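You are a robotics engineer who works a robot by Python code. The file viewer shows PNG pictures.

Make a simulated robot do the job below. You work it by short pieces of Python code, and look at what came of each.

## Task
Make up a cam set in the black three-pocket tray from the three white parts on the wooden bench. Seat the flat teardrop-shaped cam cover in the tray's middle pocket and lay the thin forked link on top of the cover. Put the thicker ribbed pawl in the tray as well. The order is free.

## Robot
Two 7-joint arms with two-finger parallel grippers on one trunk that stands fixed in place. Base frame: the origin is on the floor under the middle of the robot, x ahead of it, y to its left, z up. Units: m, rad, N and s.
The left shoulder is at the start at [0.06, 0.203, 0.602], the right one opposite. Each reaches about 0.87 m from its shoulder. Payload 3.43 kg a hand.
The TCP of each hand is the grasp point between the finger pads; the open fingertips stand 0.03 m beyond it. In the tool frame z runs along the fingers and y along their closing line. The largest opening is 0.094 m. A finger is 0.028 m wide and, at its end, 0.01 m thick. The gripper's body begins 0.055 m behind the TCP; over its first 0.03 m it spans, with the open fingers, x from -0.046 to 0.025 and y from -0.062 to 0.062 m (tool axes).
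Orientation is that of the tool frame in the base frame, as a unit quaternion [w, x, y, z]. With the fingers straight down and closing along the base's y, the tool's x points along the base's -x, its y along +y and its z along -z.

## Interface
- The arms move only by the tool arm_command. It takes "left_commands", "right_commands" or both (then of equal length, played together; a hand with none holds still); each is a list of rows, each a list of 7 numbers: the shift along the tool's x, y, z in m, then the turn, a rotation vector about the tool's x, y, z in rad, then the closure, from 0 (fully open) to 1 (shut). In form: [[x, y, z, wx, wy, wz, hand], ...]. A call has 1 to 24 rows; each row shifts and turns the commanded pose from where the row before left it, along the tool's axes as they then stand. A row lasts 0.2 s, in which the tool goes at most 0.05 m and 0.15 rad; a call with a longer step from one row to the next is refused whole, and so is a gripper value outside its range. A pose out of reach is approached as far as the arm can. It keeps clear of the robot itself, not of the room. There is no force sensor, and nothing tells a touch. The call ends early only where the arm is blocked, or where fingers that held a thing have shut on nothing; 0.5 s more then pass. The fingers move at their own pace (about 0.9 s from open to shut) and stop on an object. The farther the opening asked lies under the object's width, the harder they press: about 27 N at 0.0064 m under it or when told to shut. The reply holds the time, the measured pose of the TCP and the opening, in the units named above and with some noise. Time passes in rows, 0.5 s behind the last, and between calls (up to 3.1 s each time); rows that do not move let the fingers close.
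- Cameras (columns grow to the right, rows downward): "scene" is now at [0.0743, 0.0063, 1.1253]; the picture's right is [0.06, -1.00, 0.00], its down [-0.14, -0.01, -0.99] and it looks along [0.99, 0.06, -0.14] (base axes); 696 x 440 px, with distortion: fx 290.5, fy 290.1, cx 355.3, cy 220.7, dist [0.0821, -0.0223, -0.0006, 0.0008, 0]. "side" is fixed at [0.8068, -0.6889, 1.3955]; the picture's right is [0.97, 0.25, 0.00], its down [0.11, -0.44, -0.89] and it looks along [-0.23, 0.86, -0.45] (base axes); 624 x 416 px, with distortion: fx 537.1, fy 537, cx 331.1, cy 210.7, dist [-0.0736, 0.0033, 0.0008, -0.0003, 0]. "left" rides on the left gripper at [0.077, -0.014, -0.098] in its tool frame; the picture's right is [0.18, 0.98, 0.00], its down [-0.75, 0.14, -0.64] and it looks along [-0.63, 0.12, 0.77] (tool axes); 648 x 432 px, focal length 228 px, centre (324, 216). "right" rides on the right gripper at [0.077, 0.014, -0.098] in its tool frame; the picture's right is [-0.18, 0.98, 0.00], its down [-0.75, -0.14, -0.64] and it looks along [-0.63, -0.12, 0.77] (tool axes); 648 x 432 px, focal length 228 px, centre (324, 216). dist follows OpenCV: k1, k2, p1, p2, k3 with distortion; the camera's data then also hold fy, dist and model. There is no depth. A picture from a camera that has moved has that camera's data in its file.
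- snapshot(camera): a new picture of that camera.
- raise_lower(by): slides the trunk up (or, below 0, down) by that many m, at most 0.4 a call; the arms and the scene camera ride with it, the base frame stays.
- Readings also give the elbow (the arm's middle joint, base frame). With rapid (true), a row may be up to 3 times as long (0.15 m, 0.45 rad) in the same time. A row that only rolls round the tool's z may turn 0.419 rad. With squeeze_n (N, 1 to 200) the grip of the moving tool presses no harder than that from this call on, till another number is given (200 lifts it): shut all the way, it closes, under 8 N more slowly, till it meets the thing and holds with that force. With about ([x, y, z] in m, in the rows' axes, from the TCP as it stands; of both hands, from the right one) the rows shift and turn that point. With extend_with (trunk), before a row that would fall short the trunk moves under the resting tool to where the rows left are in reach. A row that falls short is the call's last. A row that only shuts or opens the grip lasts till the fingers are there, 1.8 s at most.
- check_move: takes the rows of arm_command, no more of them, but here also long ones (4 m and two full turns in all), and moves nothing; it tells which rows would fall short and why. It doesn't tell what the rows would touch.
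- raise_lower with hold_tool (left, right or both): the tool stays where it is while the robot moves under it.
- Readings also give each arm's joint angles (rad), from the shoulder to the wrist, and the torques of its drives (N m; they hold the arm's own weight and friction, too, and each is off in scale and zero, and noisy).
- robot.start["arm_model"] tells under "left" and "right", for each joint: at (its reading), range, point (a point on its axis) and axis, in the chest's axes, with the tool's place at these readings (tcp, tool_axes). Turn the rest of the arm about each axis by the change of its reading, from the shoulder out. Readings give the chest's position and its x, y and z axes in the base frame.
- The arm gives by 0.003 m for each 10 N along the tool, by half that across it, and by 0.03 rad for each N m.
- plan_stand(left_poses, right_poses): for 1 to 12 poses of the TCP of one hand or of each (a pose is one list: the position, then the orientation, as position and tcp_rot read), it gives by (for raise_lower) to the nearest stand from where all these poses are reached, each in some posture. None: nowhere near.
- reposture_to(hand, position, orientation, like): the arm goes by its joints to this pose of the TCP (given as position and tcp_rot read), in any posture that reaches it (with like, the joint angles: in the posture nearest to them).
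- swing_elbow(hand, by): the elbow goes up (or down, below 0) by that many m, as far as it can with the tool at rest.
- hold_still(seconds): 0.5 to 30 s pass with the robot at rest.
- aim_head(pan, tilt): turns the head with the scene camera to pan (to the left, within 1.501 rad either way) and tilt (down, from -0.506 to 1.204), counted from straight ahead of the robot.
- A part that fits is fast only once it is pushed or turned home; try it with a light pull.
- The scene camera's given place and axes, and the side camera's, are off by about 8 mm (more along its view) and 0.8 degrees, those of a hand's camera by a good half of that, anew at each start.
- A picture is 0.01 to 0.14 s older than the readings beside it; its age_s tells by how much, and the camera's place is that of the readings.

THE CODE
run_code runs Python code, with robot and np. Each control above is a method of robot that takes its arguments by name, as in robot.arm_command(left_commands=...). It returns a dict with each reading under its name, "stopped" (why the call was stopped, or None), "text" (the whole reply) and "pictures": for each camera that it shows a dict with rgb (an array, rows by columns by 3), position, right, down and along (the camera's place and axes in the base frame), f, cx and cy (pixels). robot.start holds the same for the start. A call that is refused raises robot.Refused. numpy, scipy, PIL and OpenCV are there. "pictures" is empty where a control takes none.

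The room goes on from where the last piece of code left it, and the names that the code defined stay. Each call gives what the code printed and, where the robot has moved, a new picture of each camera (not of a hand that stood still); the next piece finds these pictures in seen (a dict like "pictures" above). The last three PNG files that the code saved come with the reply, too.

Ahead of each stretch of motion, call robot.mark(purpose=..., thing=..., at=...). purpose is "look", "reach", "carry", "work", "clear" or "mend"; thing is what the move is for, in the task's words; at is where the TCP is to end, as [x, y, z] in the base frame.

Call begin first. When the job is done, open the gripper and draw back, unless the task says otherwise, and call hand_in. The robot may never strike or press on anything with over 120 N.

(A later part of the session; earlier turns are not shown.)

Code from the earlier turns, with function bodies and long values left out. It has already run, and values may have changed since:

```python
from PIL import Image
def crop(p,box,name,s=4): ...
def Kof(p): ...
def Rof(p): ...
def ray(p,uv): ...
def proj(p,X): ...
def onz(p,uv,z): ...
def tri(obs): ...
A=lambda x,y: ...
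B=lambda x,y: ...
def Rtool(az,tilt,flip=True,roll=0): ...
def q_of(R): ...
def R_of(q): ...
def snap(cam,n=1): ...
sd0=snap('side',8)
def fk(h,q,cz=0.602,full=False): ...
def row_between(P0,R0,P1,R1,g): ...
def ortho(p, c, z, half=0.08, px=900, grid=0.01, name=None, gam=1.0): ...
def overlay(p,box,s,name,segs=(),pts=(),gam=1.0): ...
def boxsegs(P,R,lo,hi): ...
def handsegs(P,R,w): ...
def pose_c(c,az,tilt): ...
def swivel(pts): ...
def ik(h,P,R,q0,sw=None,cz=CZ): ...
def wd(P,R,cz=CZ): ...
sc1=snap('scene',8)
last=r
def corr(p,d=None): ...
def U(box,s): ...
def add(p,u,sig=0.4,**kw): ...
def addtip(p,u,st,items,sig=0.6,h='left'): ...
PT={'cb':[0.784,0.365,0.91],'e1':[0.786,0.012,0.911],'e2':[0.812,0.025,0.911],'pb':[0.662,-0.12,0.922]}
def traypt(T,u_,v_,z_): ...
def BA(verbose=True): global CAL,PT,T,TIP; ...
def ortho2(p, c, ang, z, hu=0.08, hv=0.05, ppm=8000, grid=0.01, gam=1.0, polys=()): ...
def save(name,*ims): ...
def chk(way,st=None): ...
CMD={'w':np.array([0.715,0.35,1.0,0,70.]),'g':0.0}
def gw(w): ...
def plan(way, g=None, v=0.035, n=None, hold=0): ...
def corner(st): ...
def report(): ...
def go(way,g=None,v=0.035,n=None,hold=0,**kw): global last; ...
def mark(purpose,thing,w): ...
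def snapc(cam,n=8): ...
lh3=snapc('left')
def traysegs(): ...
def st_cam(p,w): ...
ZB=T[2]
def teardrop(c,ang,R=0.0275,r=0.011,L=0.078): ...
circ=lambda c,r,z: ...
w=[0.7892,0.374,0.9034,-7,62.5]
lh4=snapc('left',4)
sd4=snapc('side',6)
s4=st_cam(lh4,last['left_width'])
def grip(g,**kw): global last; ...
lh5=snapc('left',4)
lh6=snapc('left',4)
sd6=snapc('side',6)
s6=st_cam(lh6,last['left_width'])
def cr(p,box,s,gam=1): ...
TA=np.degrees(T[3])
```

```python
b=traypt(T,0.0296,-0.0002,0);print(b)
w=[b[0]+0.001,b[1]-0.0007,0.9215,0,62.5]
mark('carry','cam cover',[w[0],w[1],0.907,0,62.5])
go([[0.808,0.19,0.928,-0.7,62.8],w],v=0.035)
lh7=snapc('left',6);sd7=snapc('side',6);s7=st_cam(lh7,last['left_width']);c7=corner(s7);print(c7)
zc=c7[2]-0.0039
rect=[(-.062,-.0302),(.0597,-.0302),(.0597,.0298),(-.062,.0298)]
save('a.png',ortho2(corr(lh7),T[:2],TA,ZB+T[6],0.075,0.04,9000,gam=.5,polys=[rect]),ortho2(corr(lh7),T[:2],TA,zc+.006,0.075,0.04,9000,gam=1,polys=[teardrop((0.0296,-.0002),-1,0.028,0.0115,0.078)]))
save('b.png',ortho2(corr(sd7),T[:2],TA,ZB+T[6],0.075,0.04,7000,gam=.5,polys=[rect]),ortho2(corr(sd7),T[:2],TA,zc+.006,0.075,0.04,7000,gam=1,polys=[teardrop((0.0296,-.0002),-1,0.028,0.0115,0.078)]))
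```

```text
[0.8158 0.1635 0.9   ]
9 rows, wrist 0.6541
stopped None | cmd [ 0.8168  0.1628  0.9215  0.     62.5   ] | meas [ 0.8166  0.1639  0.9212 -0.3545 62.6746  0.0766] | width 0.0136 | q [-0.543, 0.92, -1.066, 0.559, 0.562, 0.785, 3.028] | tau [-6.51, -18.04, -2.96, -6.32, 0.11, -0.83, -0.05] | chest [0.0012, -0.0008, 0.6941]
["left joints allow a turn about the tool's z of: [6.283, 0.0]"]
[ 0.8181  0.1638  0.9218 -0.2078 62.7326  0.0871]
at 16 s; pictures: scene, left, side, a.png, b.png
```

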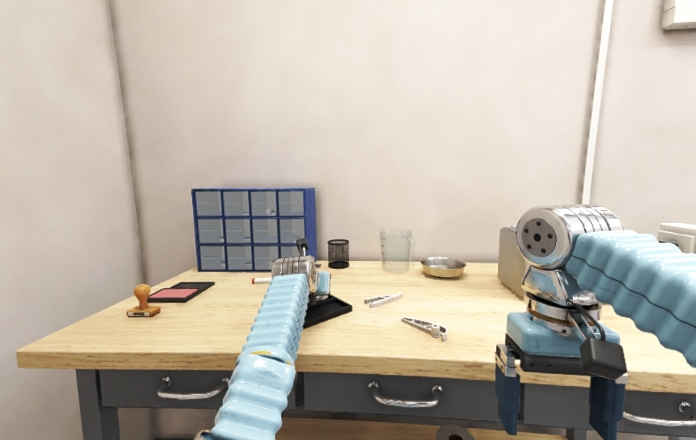

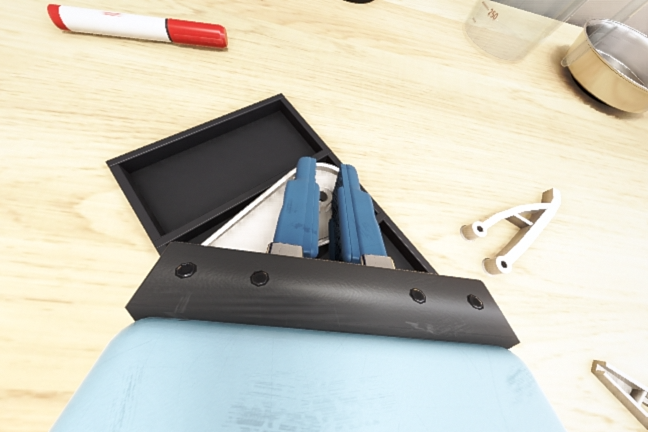

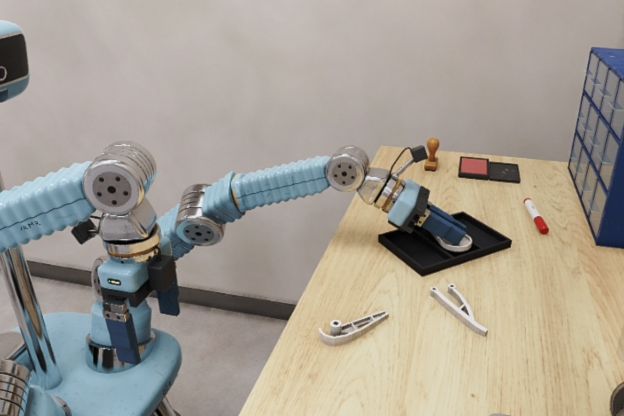

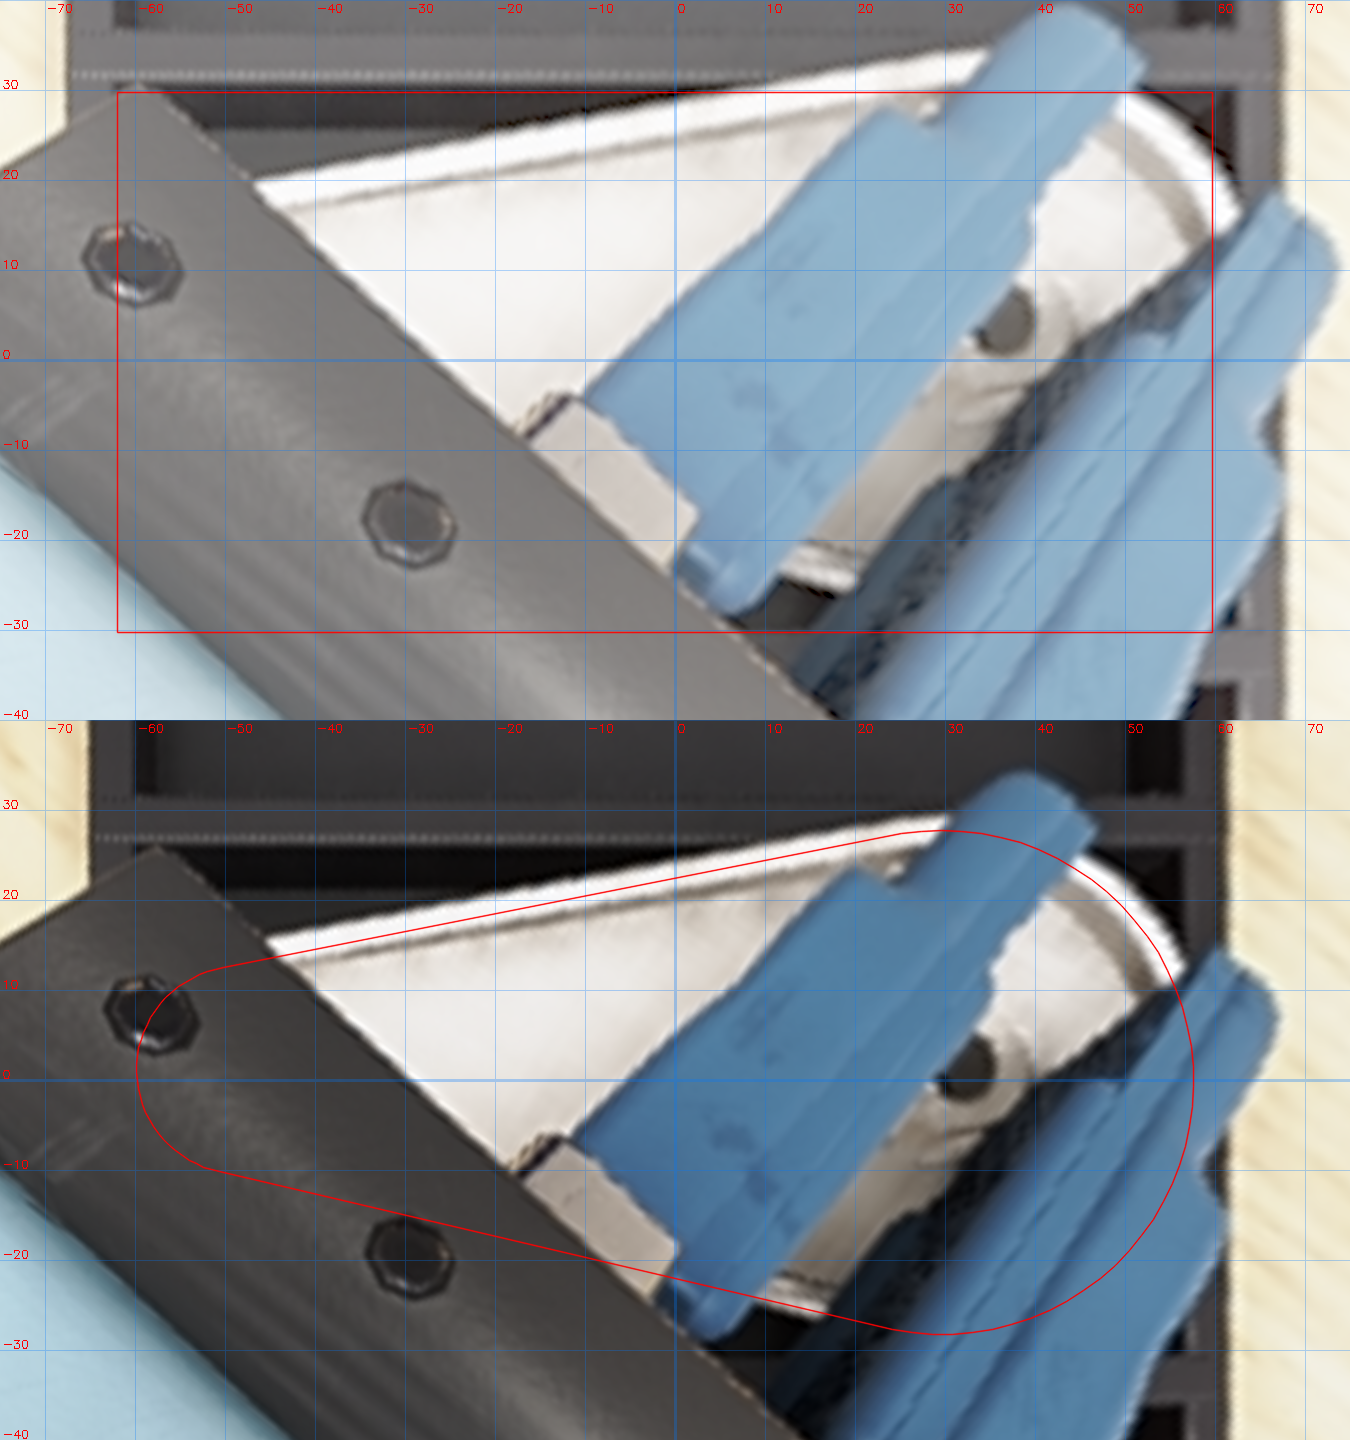

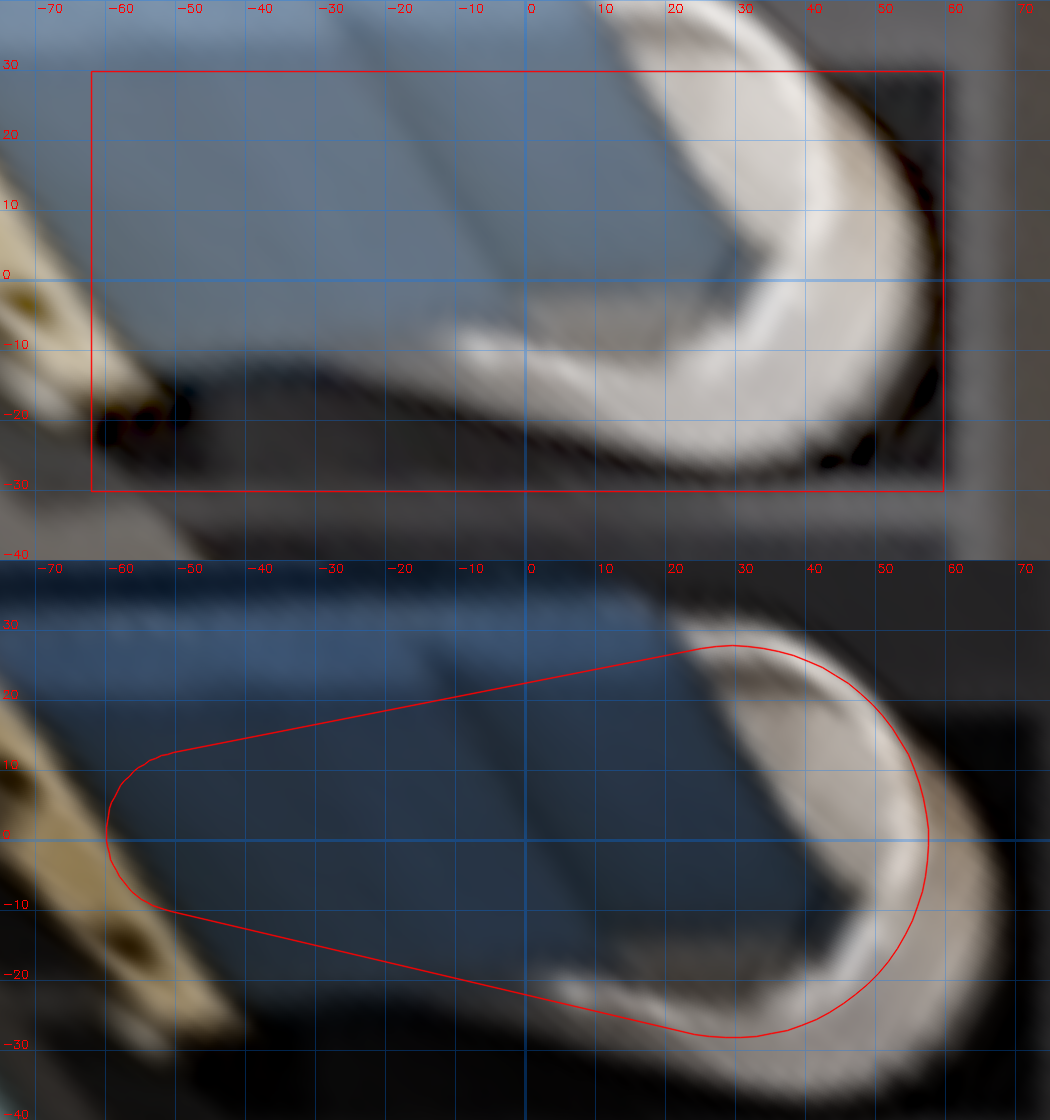

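```python
mark('carry','cam cover',[0.8177,0.1628,0.9068,-0.5,62.5])
go([[0.8177,0.1628,0.9145,-0.5,62.5]],n=3)
lh8=snapc('left',6);sd8=snapc('side',6);s8=st_cam(lh8,last['left_width']);c8=corner(s8);print(c8)
zc=c8[2]-0.0039
save('a.png',ortho2(corr(lh8),T[:2],TA,ZB+T[6],0.075,0.04,9000,gam=.5,polys=[rect]),ortho2(corr(lh8),T[:2],TA,zc+.006,0.075,0.04,9000,gam=1,polys=[teardrop((0.0296,-.0002),-1,0.028,0.0115,0.078)]))
save('b.png',cr(sd8,(400,205,500,275),12,.6))
```

```text
3 rows, wrist 0.6541
stopped None | cmd [ 0.8177  0.1628  0.9145 -0.5    62.5   ] | meas [ 0.8172  0.1629  0.9142 -0.2446 62.4189 -0.0208] | width 0.0136 | q [-0.572, 0.941, -1.169, 0.599, 0.682, 0.778, 2.979] | tau [-6.84, -18.09, -3.8, -5.81, 0.04, -0.81, 0.0] | chest [0.0017, 0.0001, 0.6931]
["left joints allow a turn about the tool's z of: [6.283, 0.0]"]
[ 0.8177  0.1639  0.9143 -0.2897 62.5474 -0.0266]
at 17 s; pictures: scene, left, side, a.png, b.png
```

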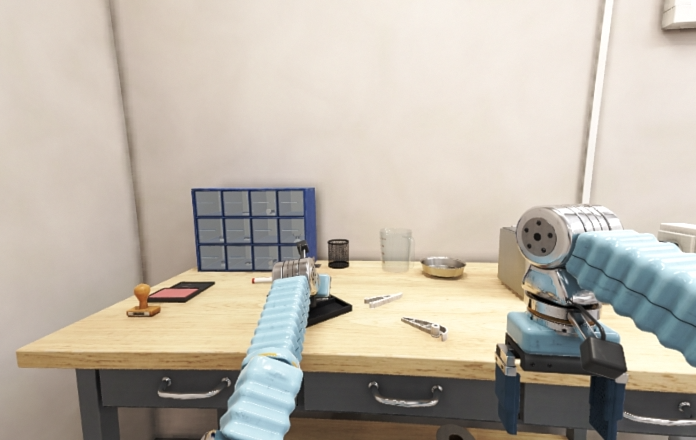

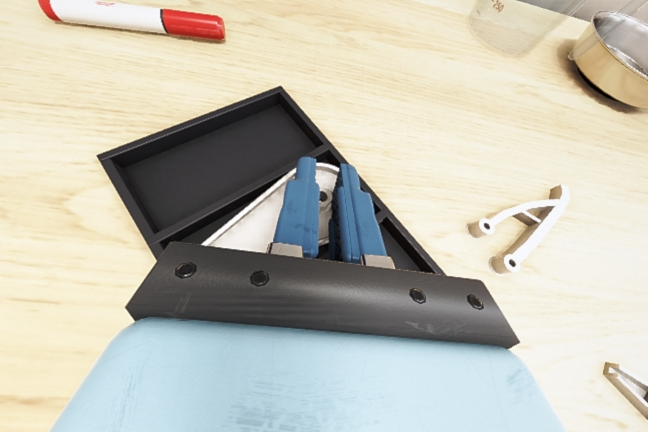

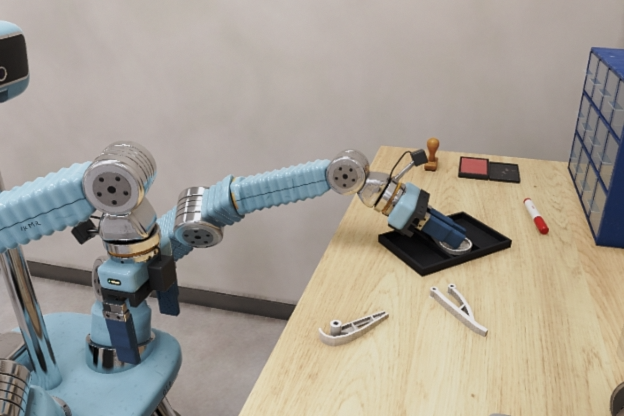

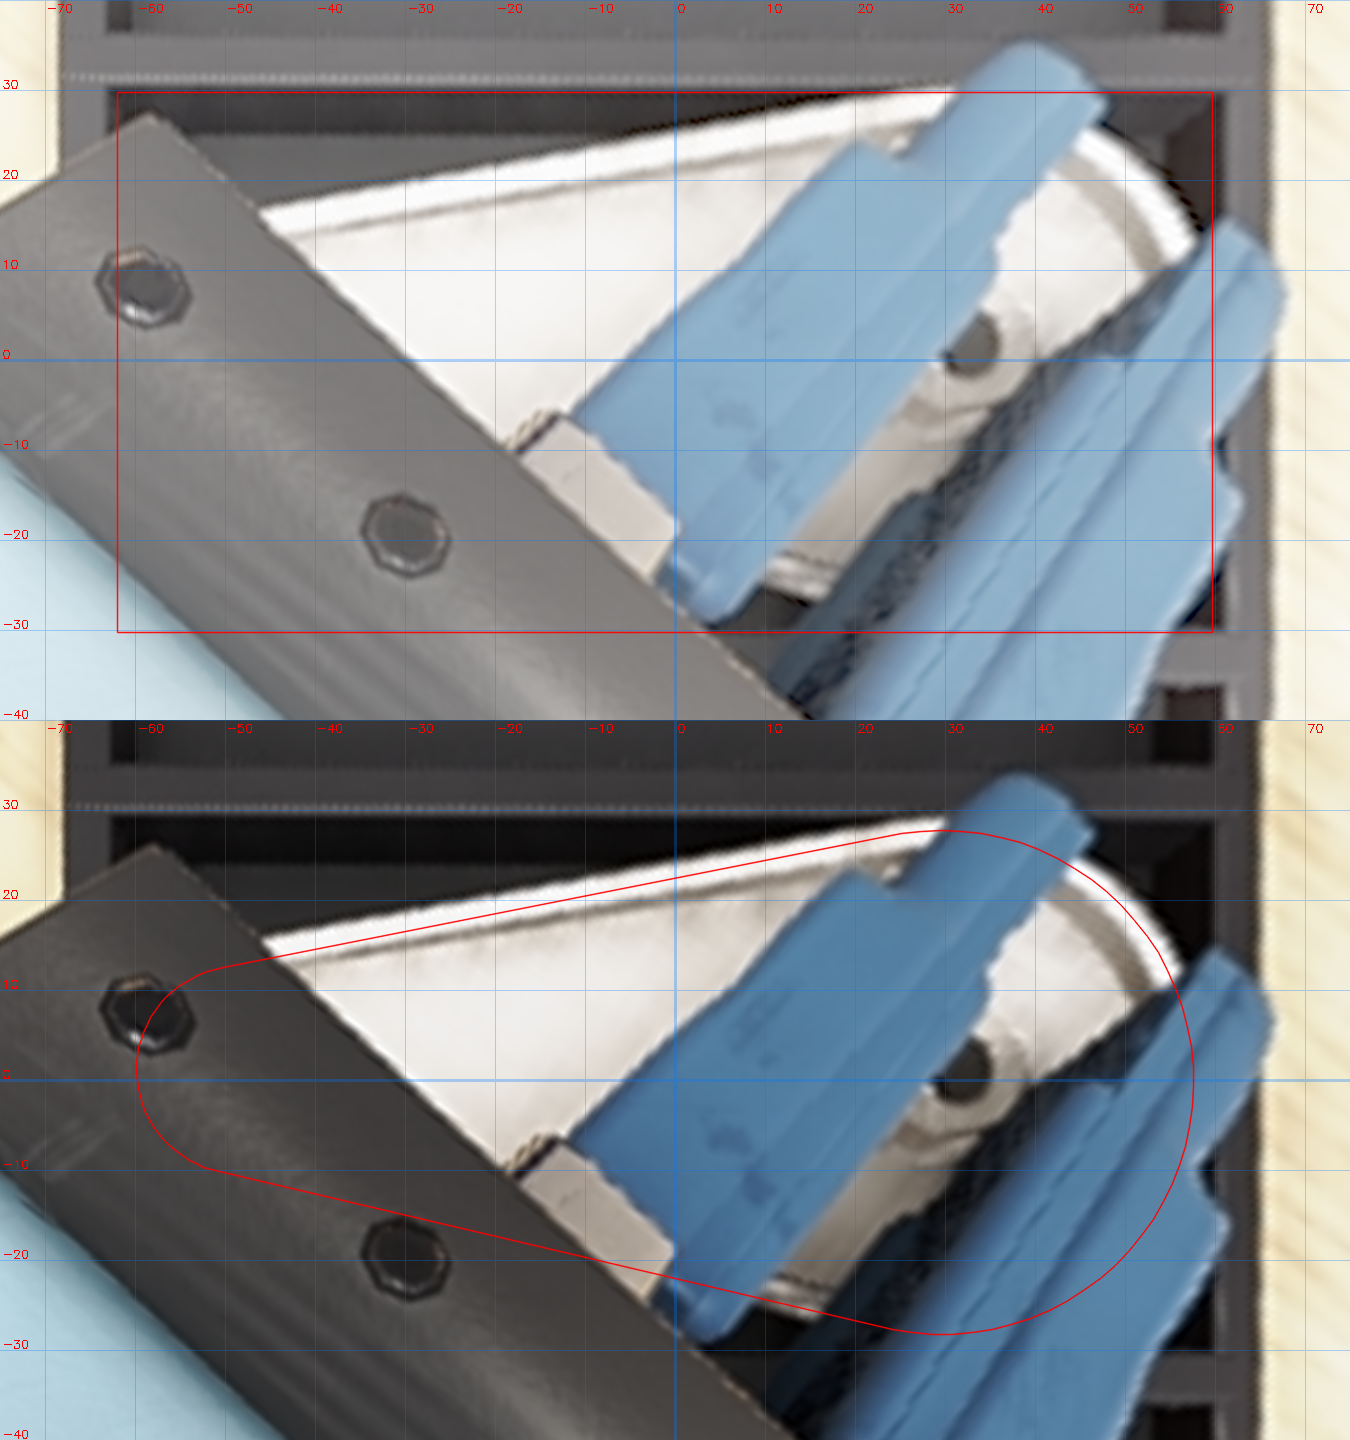

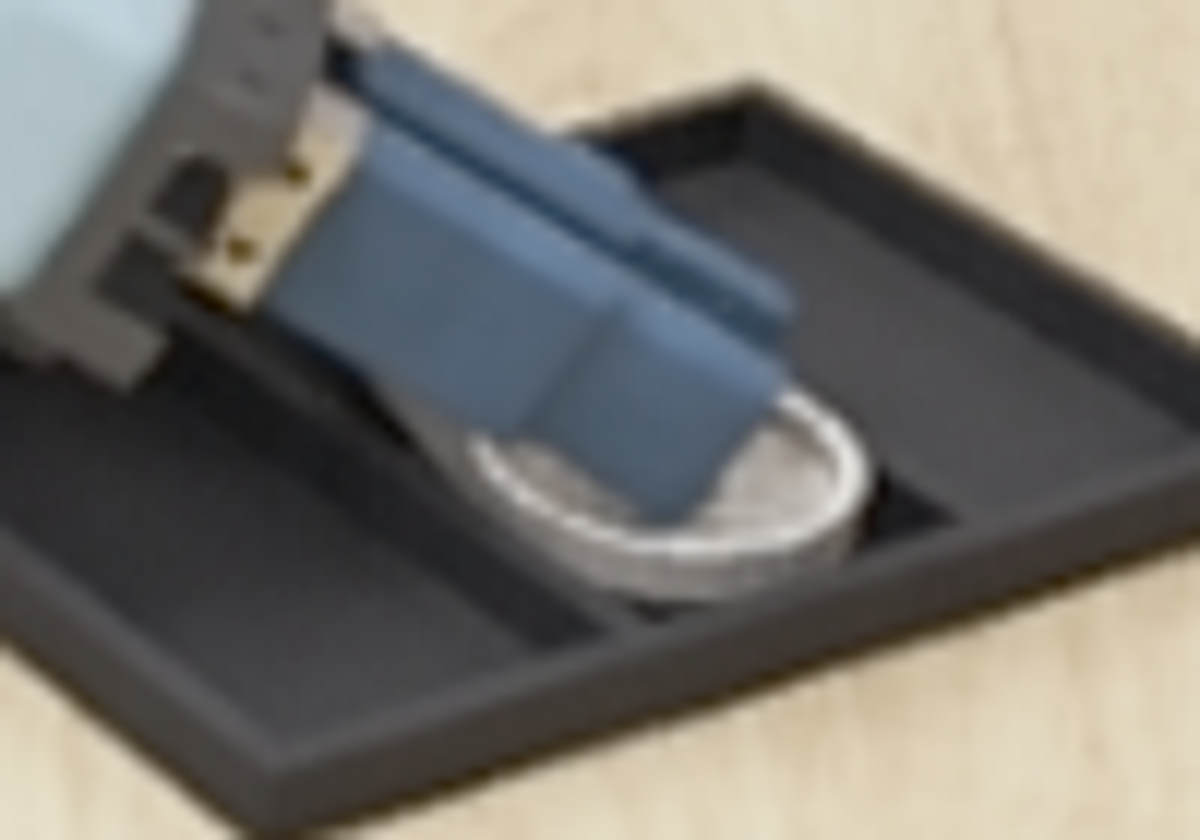

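```python
go([[0.8177,0.1628,0.9068,-0.5,62.5]],n=3)
lh9=snapc('left',6);sd9=snapc('side',6);s9=st_cam(lh9,last['left_width']);c9=corner(s9);print(c9)
zc=c9[2]-0.0039
save('a.png',ortho2(corr(lh9),T[:2],TA,ZB+T[6],0.075,0.04,7000,gam=.5,polys=[rect]),ortho2(corr(lh9),T[:2],TA,zc+.006,0.075,0.04,7000,gam=1,polys=[teardrop((0.0296,-.0002),-1,0.028,0.0115,0.078)]))
lc=PT['e1']+[0.05*np.cos(T[3]),0.05*np.sin(T[3]),0]
save('b.png',*[ortho2(corr(p),lc,TA,0.9115,0.08,0.042,6000,gam=2) for p in (lh7,lh9,sd9)])
overlay(lh9,(450,170,600,290),9,'c.png',gam=1.5)
```

```text
3 rows, wrist 0.6511
stopped None | cmd [ 0.8177  0.1628  0.9068 -0.5    62.5   ] | meas [ 0.8165  0.1637  0.9076 -0.2446 62.4189 -0.0208] | width 0.0136 | q [-0.597, 0.932, -1.162, 0.661, 0.684, 0.738, 2.953] | tau [-6.24, -17.94, -3.79, -5.49, 0.1, -0.72, -0.04] | chest [0.0016, 0.0001, 0.6931]
["left joints allow a turn about the tool's z of: [6.283, 0.0]"]
[ 0.8181  0.1641  0.907  -0.2899 62.6504  0.1002]
at 18 s; pictures: scene, left, side, a.png, b.png, c.png
```

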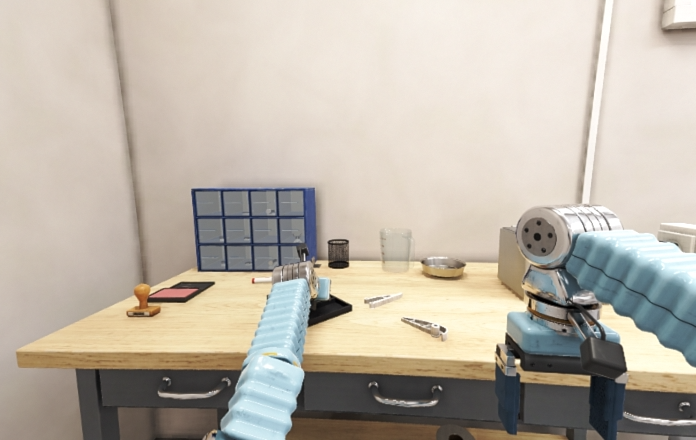

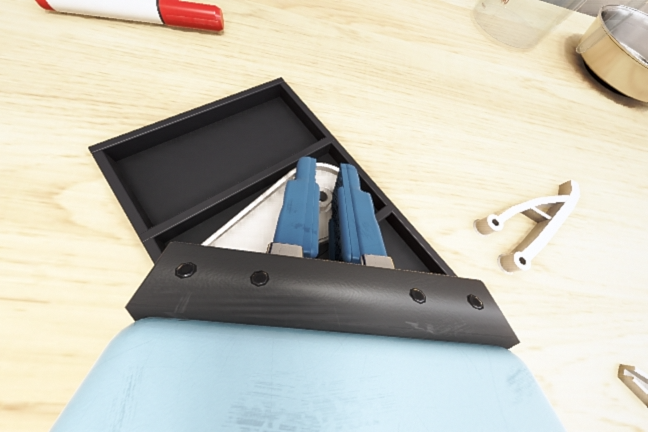

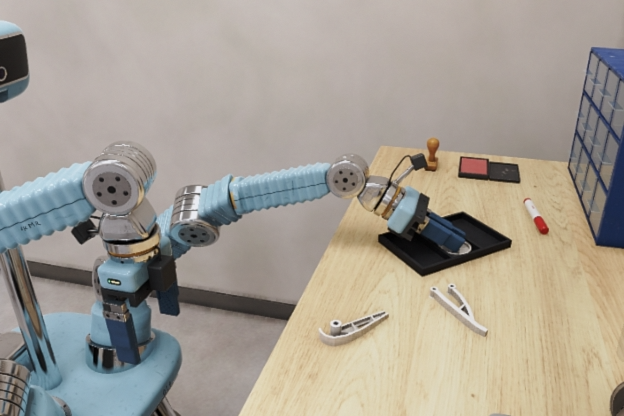

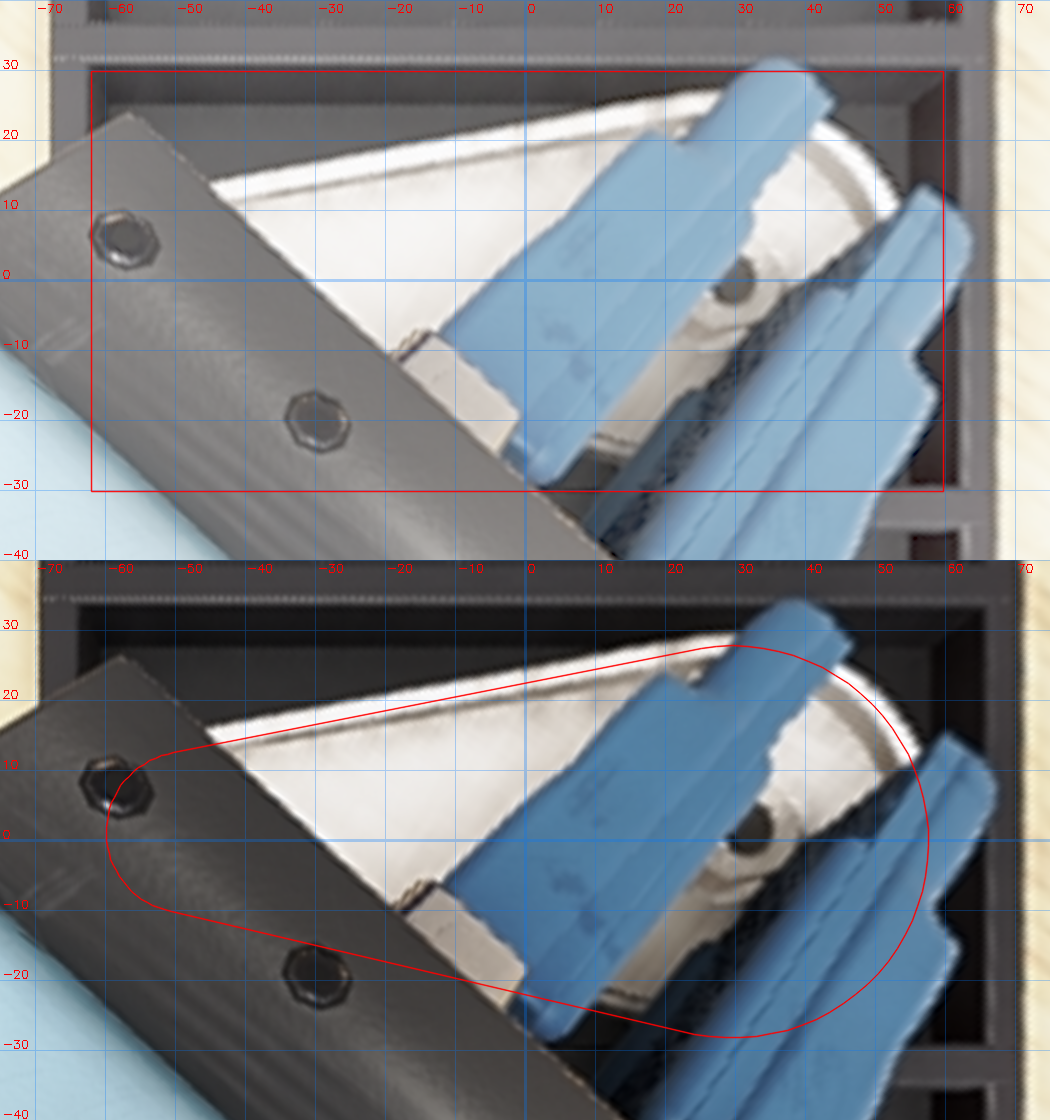

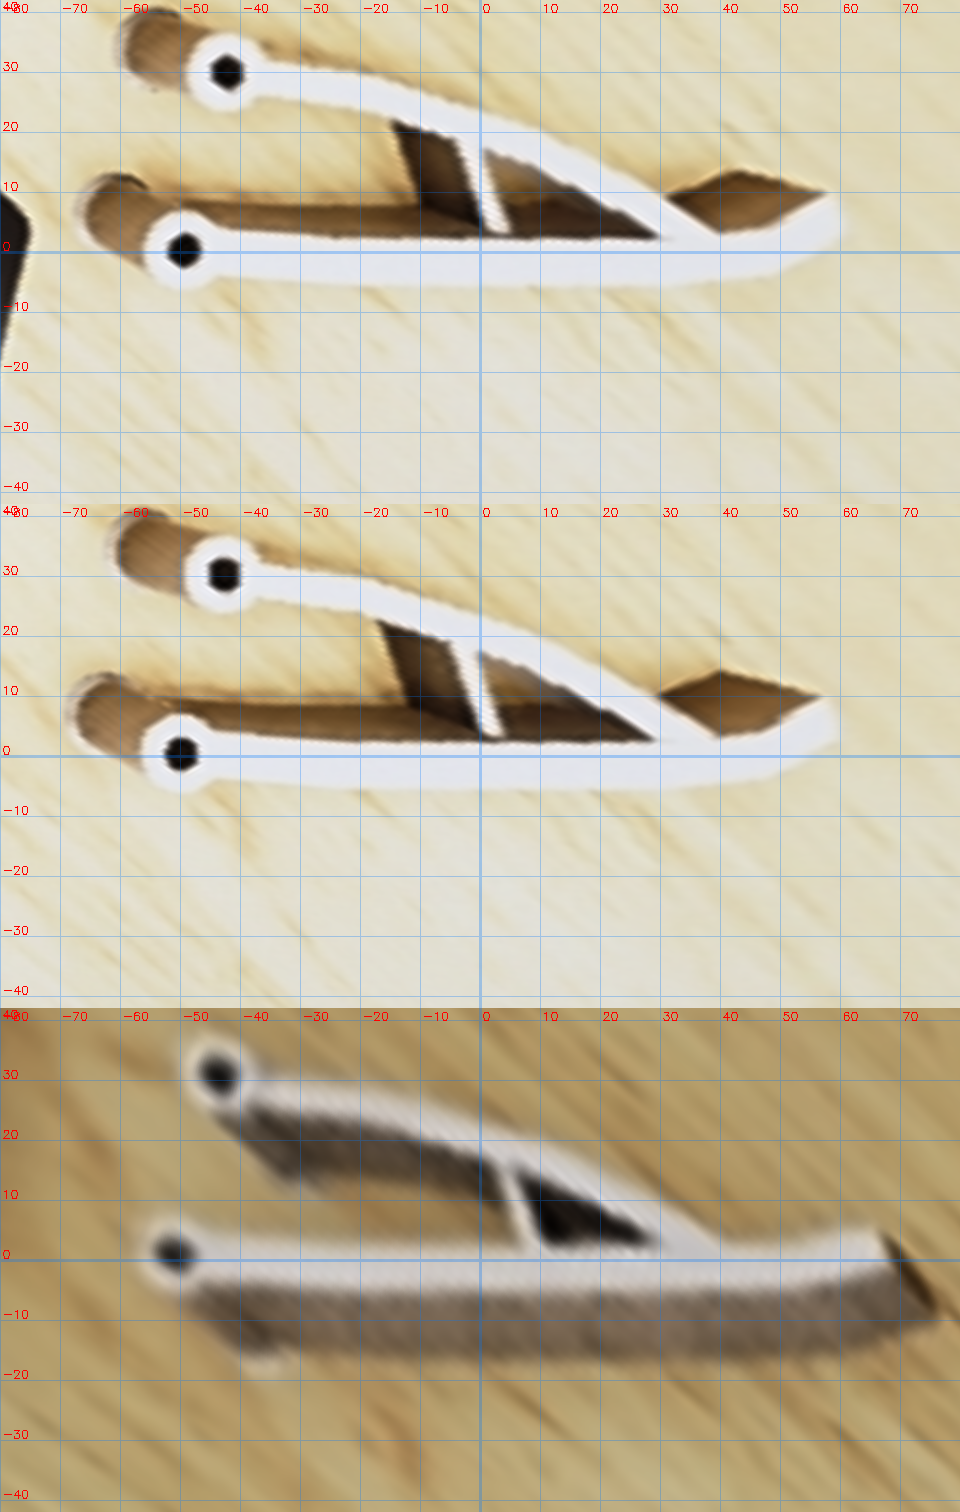

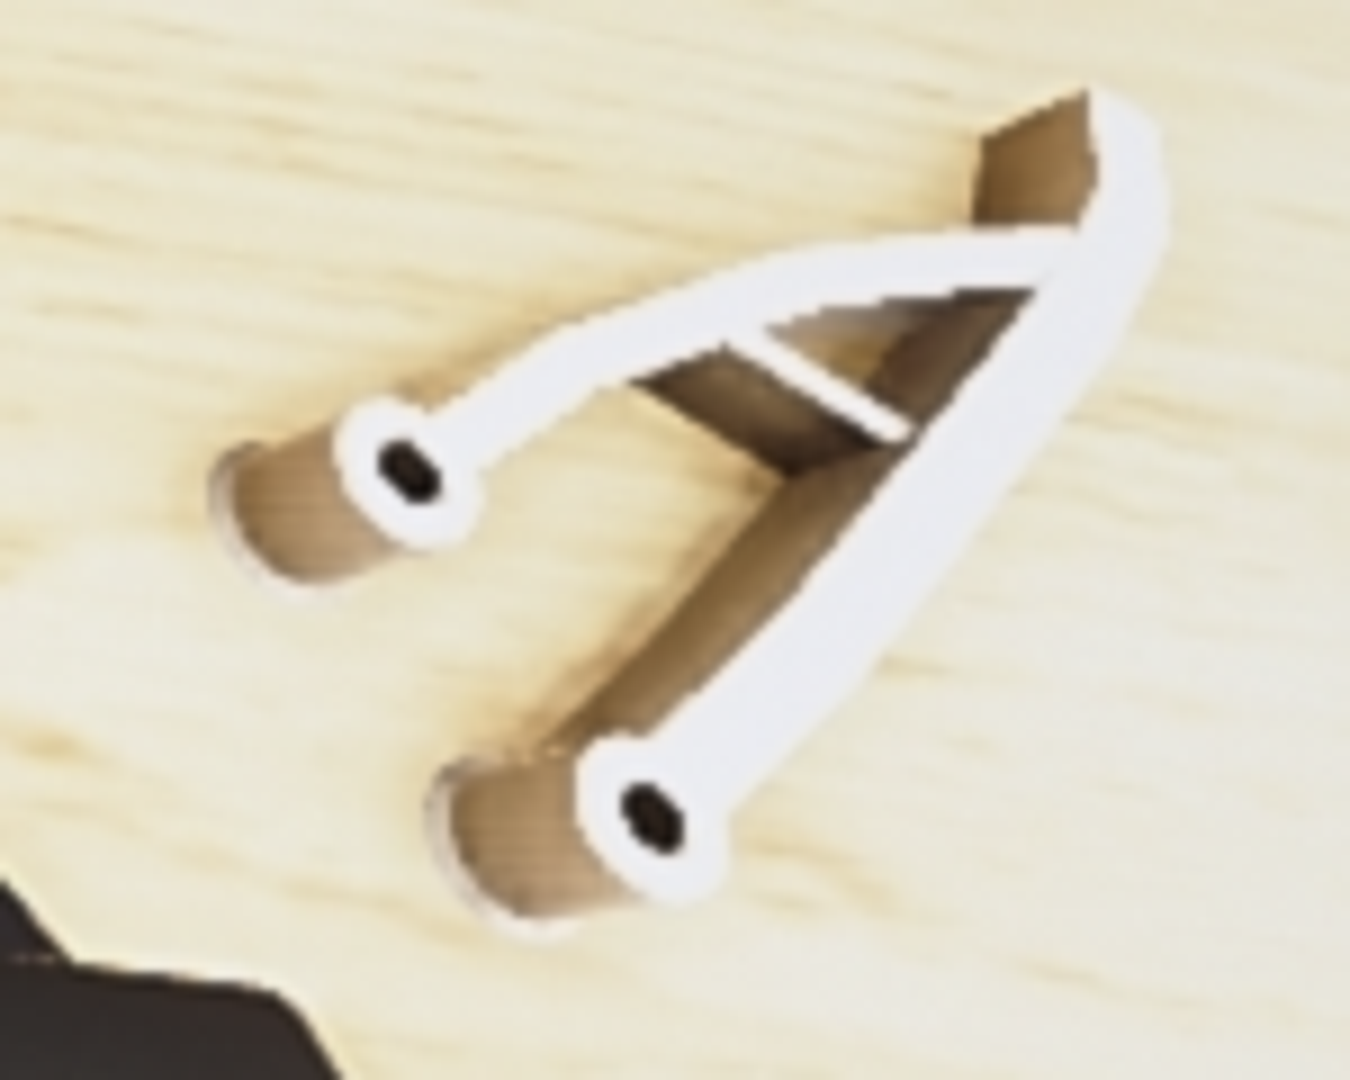

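```python
u=U((450,170),9)
e1=onz(corr(lh9),u(653,818),0.9115);e2=onz(corr(lh9),u(409,471),0.9115);print(e1,e2)
mark('clear','cam cover',[0.808,0.160,0.926,-2,62.5])
grip(gw(0.021))
mark('reach','forked link',[e1[0]+0.0013,e1[1]-0.0015,0.9043,-30,62.5])
go([[0.812,0.162,0.921,-1.5,62.5],[0.797,0.135,0.933,-8,62.5],[0.782,0.045,0.929,-27,62.5],[e1[0]-0.005,e1[1]+0.002,0.919,-30,62.5]],v=0.035)
lh10=snapc('left',6);sd10=snapc('side',6);s10=st_cam(lh10,last['left_width']);c10=corner(s10);print(c10)
overlay(corr(lh10),(260,70,440,260),7,'a.png',pts=[e1,e2],gam=1.2)
save('b.png',ortho2(corr(sd10),T[:2],TA,0.909,0.075,0.04,7000,gam=1,polys=[teardrop((0.03,.0005),-1,0.028,0.0115,0.078)]),ortho2(corr(lh10),T[:2],TA,0.909,0.075,0.04,7000,gam=1,polys=[teardrop((0.03,.0005),-1,0.028,0.0115,0.078)]))
```

```text
[0.7914 0.0182 0.9115] [0.8182 0.0334 0.9115]
stopped None | cmd [ 0.8177  0.1628  0.9068 -0.5    62.5   ] | meas [ 0.818   0.1636  0.9068 -0.3552 62.4192  0.0773] | width 0.021 | q [-0.597, 0.934, -1.162, 0.66, 0.684, 0.74, 2.955] | tau [-6.68, -17.98, -4.17, -6.12, 0.1, -0.75, -0.01] | chest [0.0017, 0.0001, 0.6931]
9 rows, wrist 0.6539
stopped None | cmd [  0.7864   0.0202   0.919  -30.      62.5   ] | meas [  0.7856   0.0208   0.9189 -30.0151  62.1729  -0.1473] | width 0.021 | q [-0.559, 0.904, -0.826, 0.546, 0.815, 0.895, 2.552] | tau [-6.39, -18.67, -1.39, -6.46, 0.44, -0.67, -0.02] | chest [0.0017, -0.0, 0.6931]
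["left joints allow a turn about the tool's z of: [5.76, -0.524]"]
[  0.786    0.0223   0.9195 -29.9694  62.2484  -0.3033]
at 21 s; pictures: scene, left, side, a.png, b.png
```

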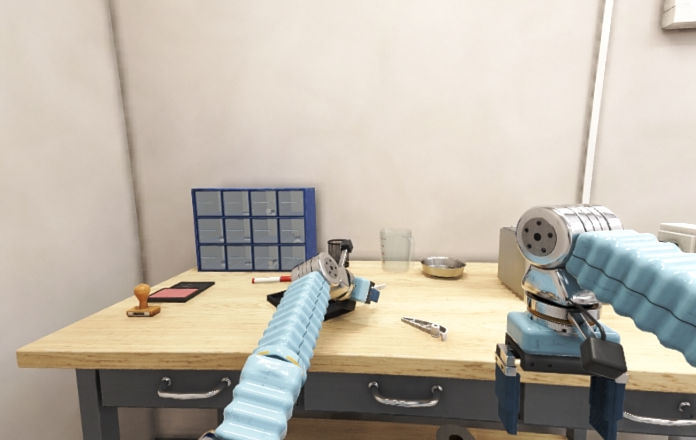

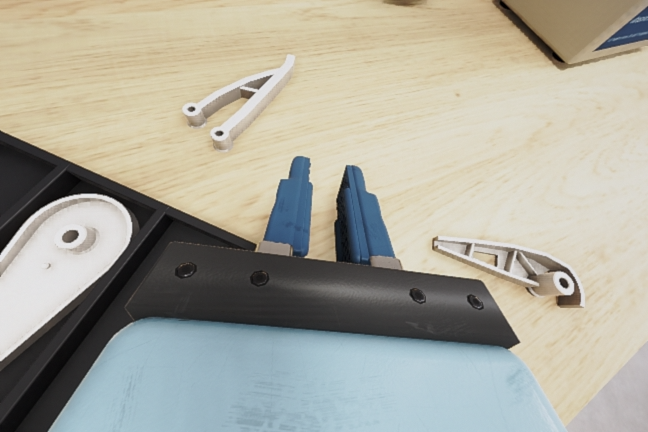

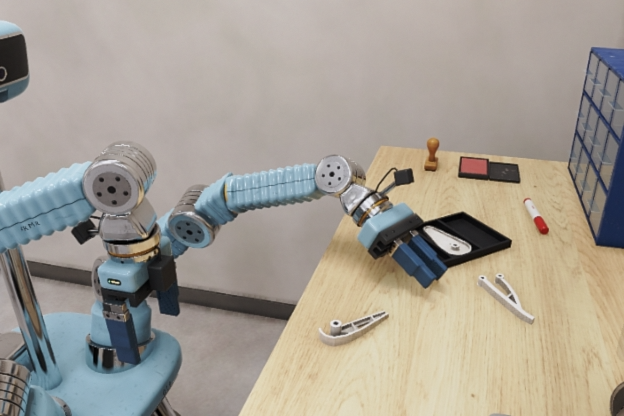

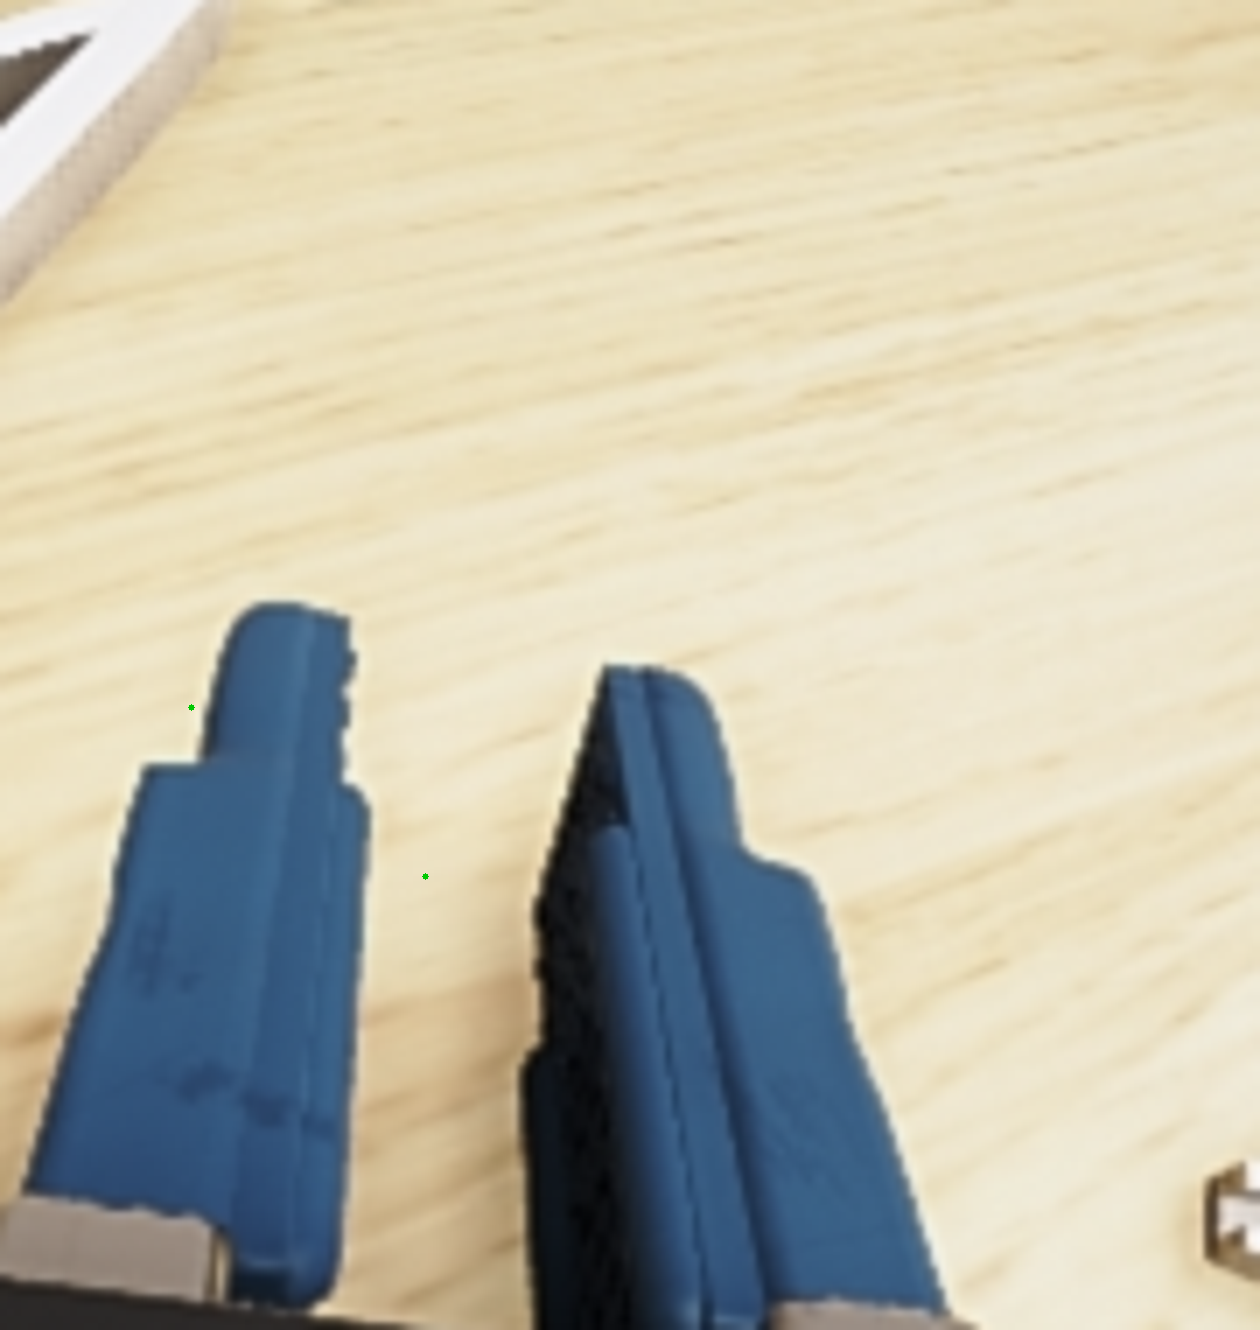

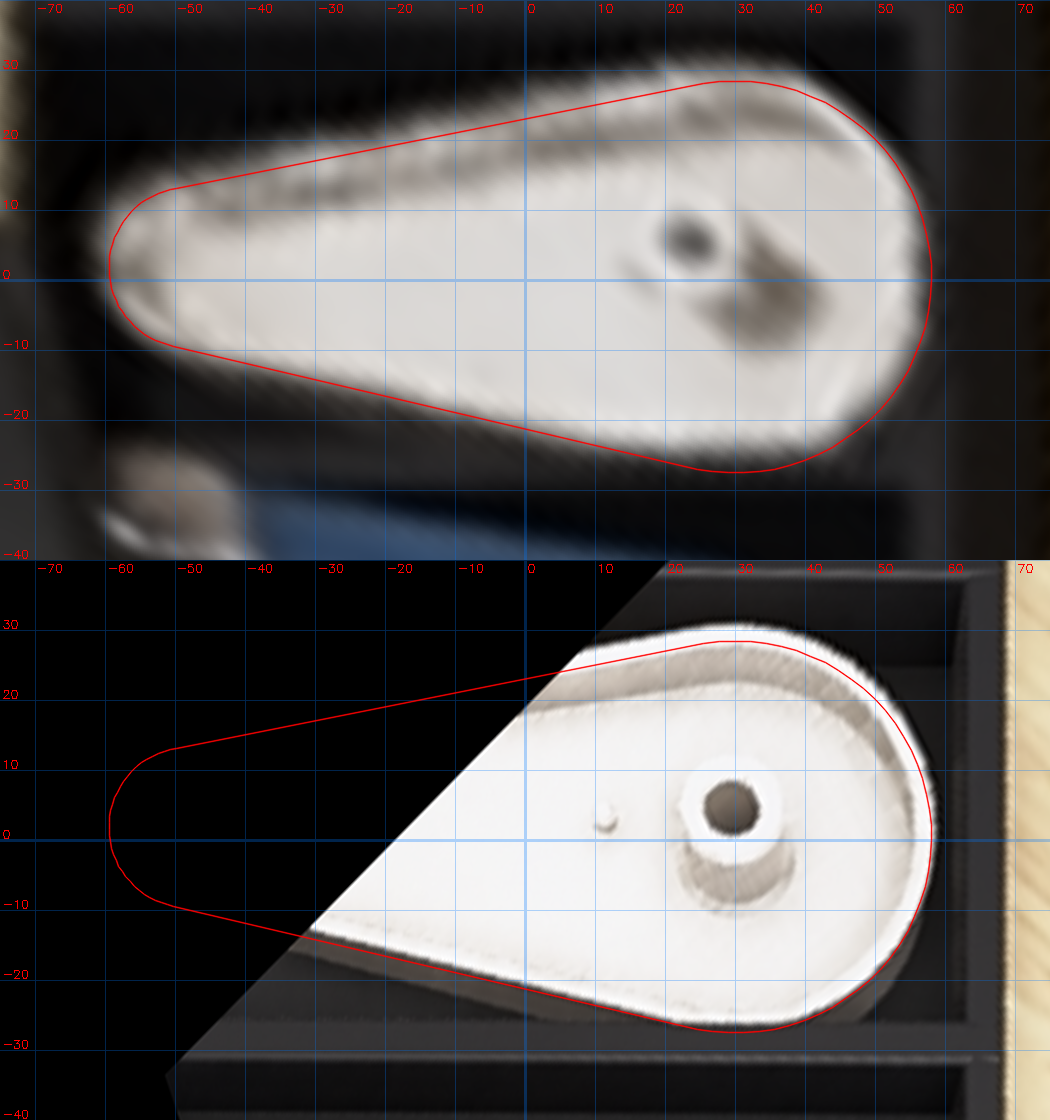

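```python
print(last['text'])
sc10=snapc('scene',6)
overlay(lh10,(170,45,310,160),9,'a.png',gam=1.5)
overlay(corr(sd10),(340,165,550,335),7,'b.png',traysegs(),gam=.6)
overlay(corr(lh10),(0,100,300,432),4,'c.png',traysegs(),gam=.6)
print(onz(corr(lh10),(220,132),0.9115),onz(corr(lh10),(191,108),0.9115),onz(corr(lh10),(291,55),0.9085))
```

```text
time_s: 20.5
left_position: [0.7683, 0.0308, 0.9453]
left_tcp_rot: [0.133, 0.827, -0.223, 0.499]
left_width: 0.021
left_joint angles: [-0.559, 0.904, -0.826, 0.546, 0.815, 0.895, 2.552]
left_joint torques: [-6.39, -18.67, -1.39, -6.46, 0.44, -0.67, -0.02]
left_elbow: [0.3157, 0.1502, 0.919]
right_position: [0.4248, -0.2035, 0.9492]
right_tcp_rot: [-0.001, 0.0, 1.0, 0.0]
right_width: 0.0939
right_joint angles: [-0.433, 0.168, -0.023, 1.19, -0.337, 1.908, 0.318]
right_joint torques: [-4.25, -10.51, 2.15, -6.49, 0.1, 0.12, -0.03]
right_elbow: [0.1446, -0.2813, 1.0198]
left joints allow a turn about the tool's z of: [5.76, -0.524]
trunk travel left (down, up): [-0.25, 0.0]
chest position: [0.0017, -0.0, 0.6931]
chest axes: [[1.0, 0.0001, -0.0027], [-0.0001, 1.0, 0.0005], [0.0027, -0.0005, 1.0]]
head pan, tilt: [0.058, 0.136]
[0.8657 0.068  0.9115] [0.8938 0.0816 0.9115] [ 0.9388 -0.0186  0.9085]
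at 21 s; pictures: a.png, b.png, c.png
```

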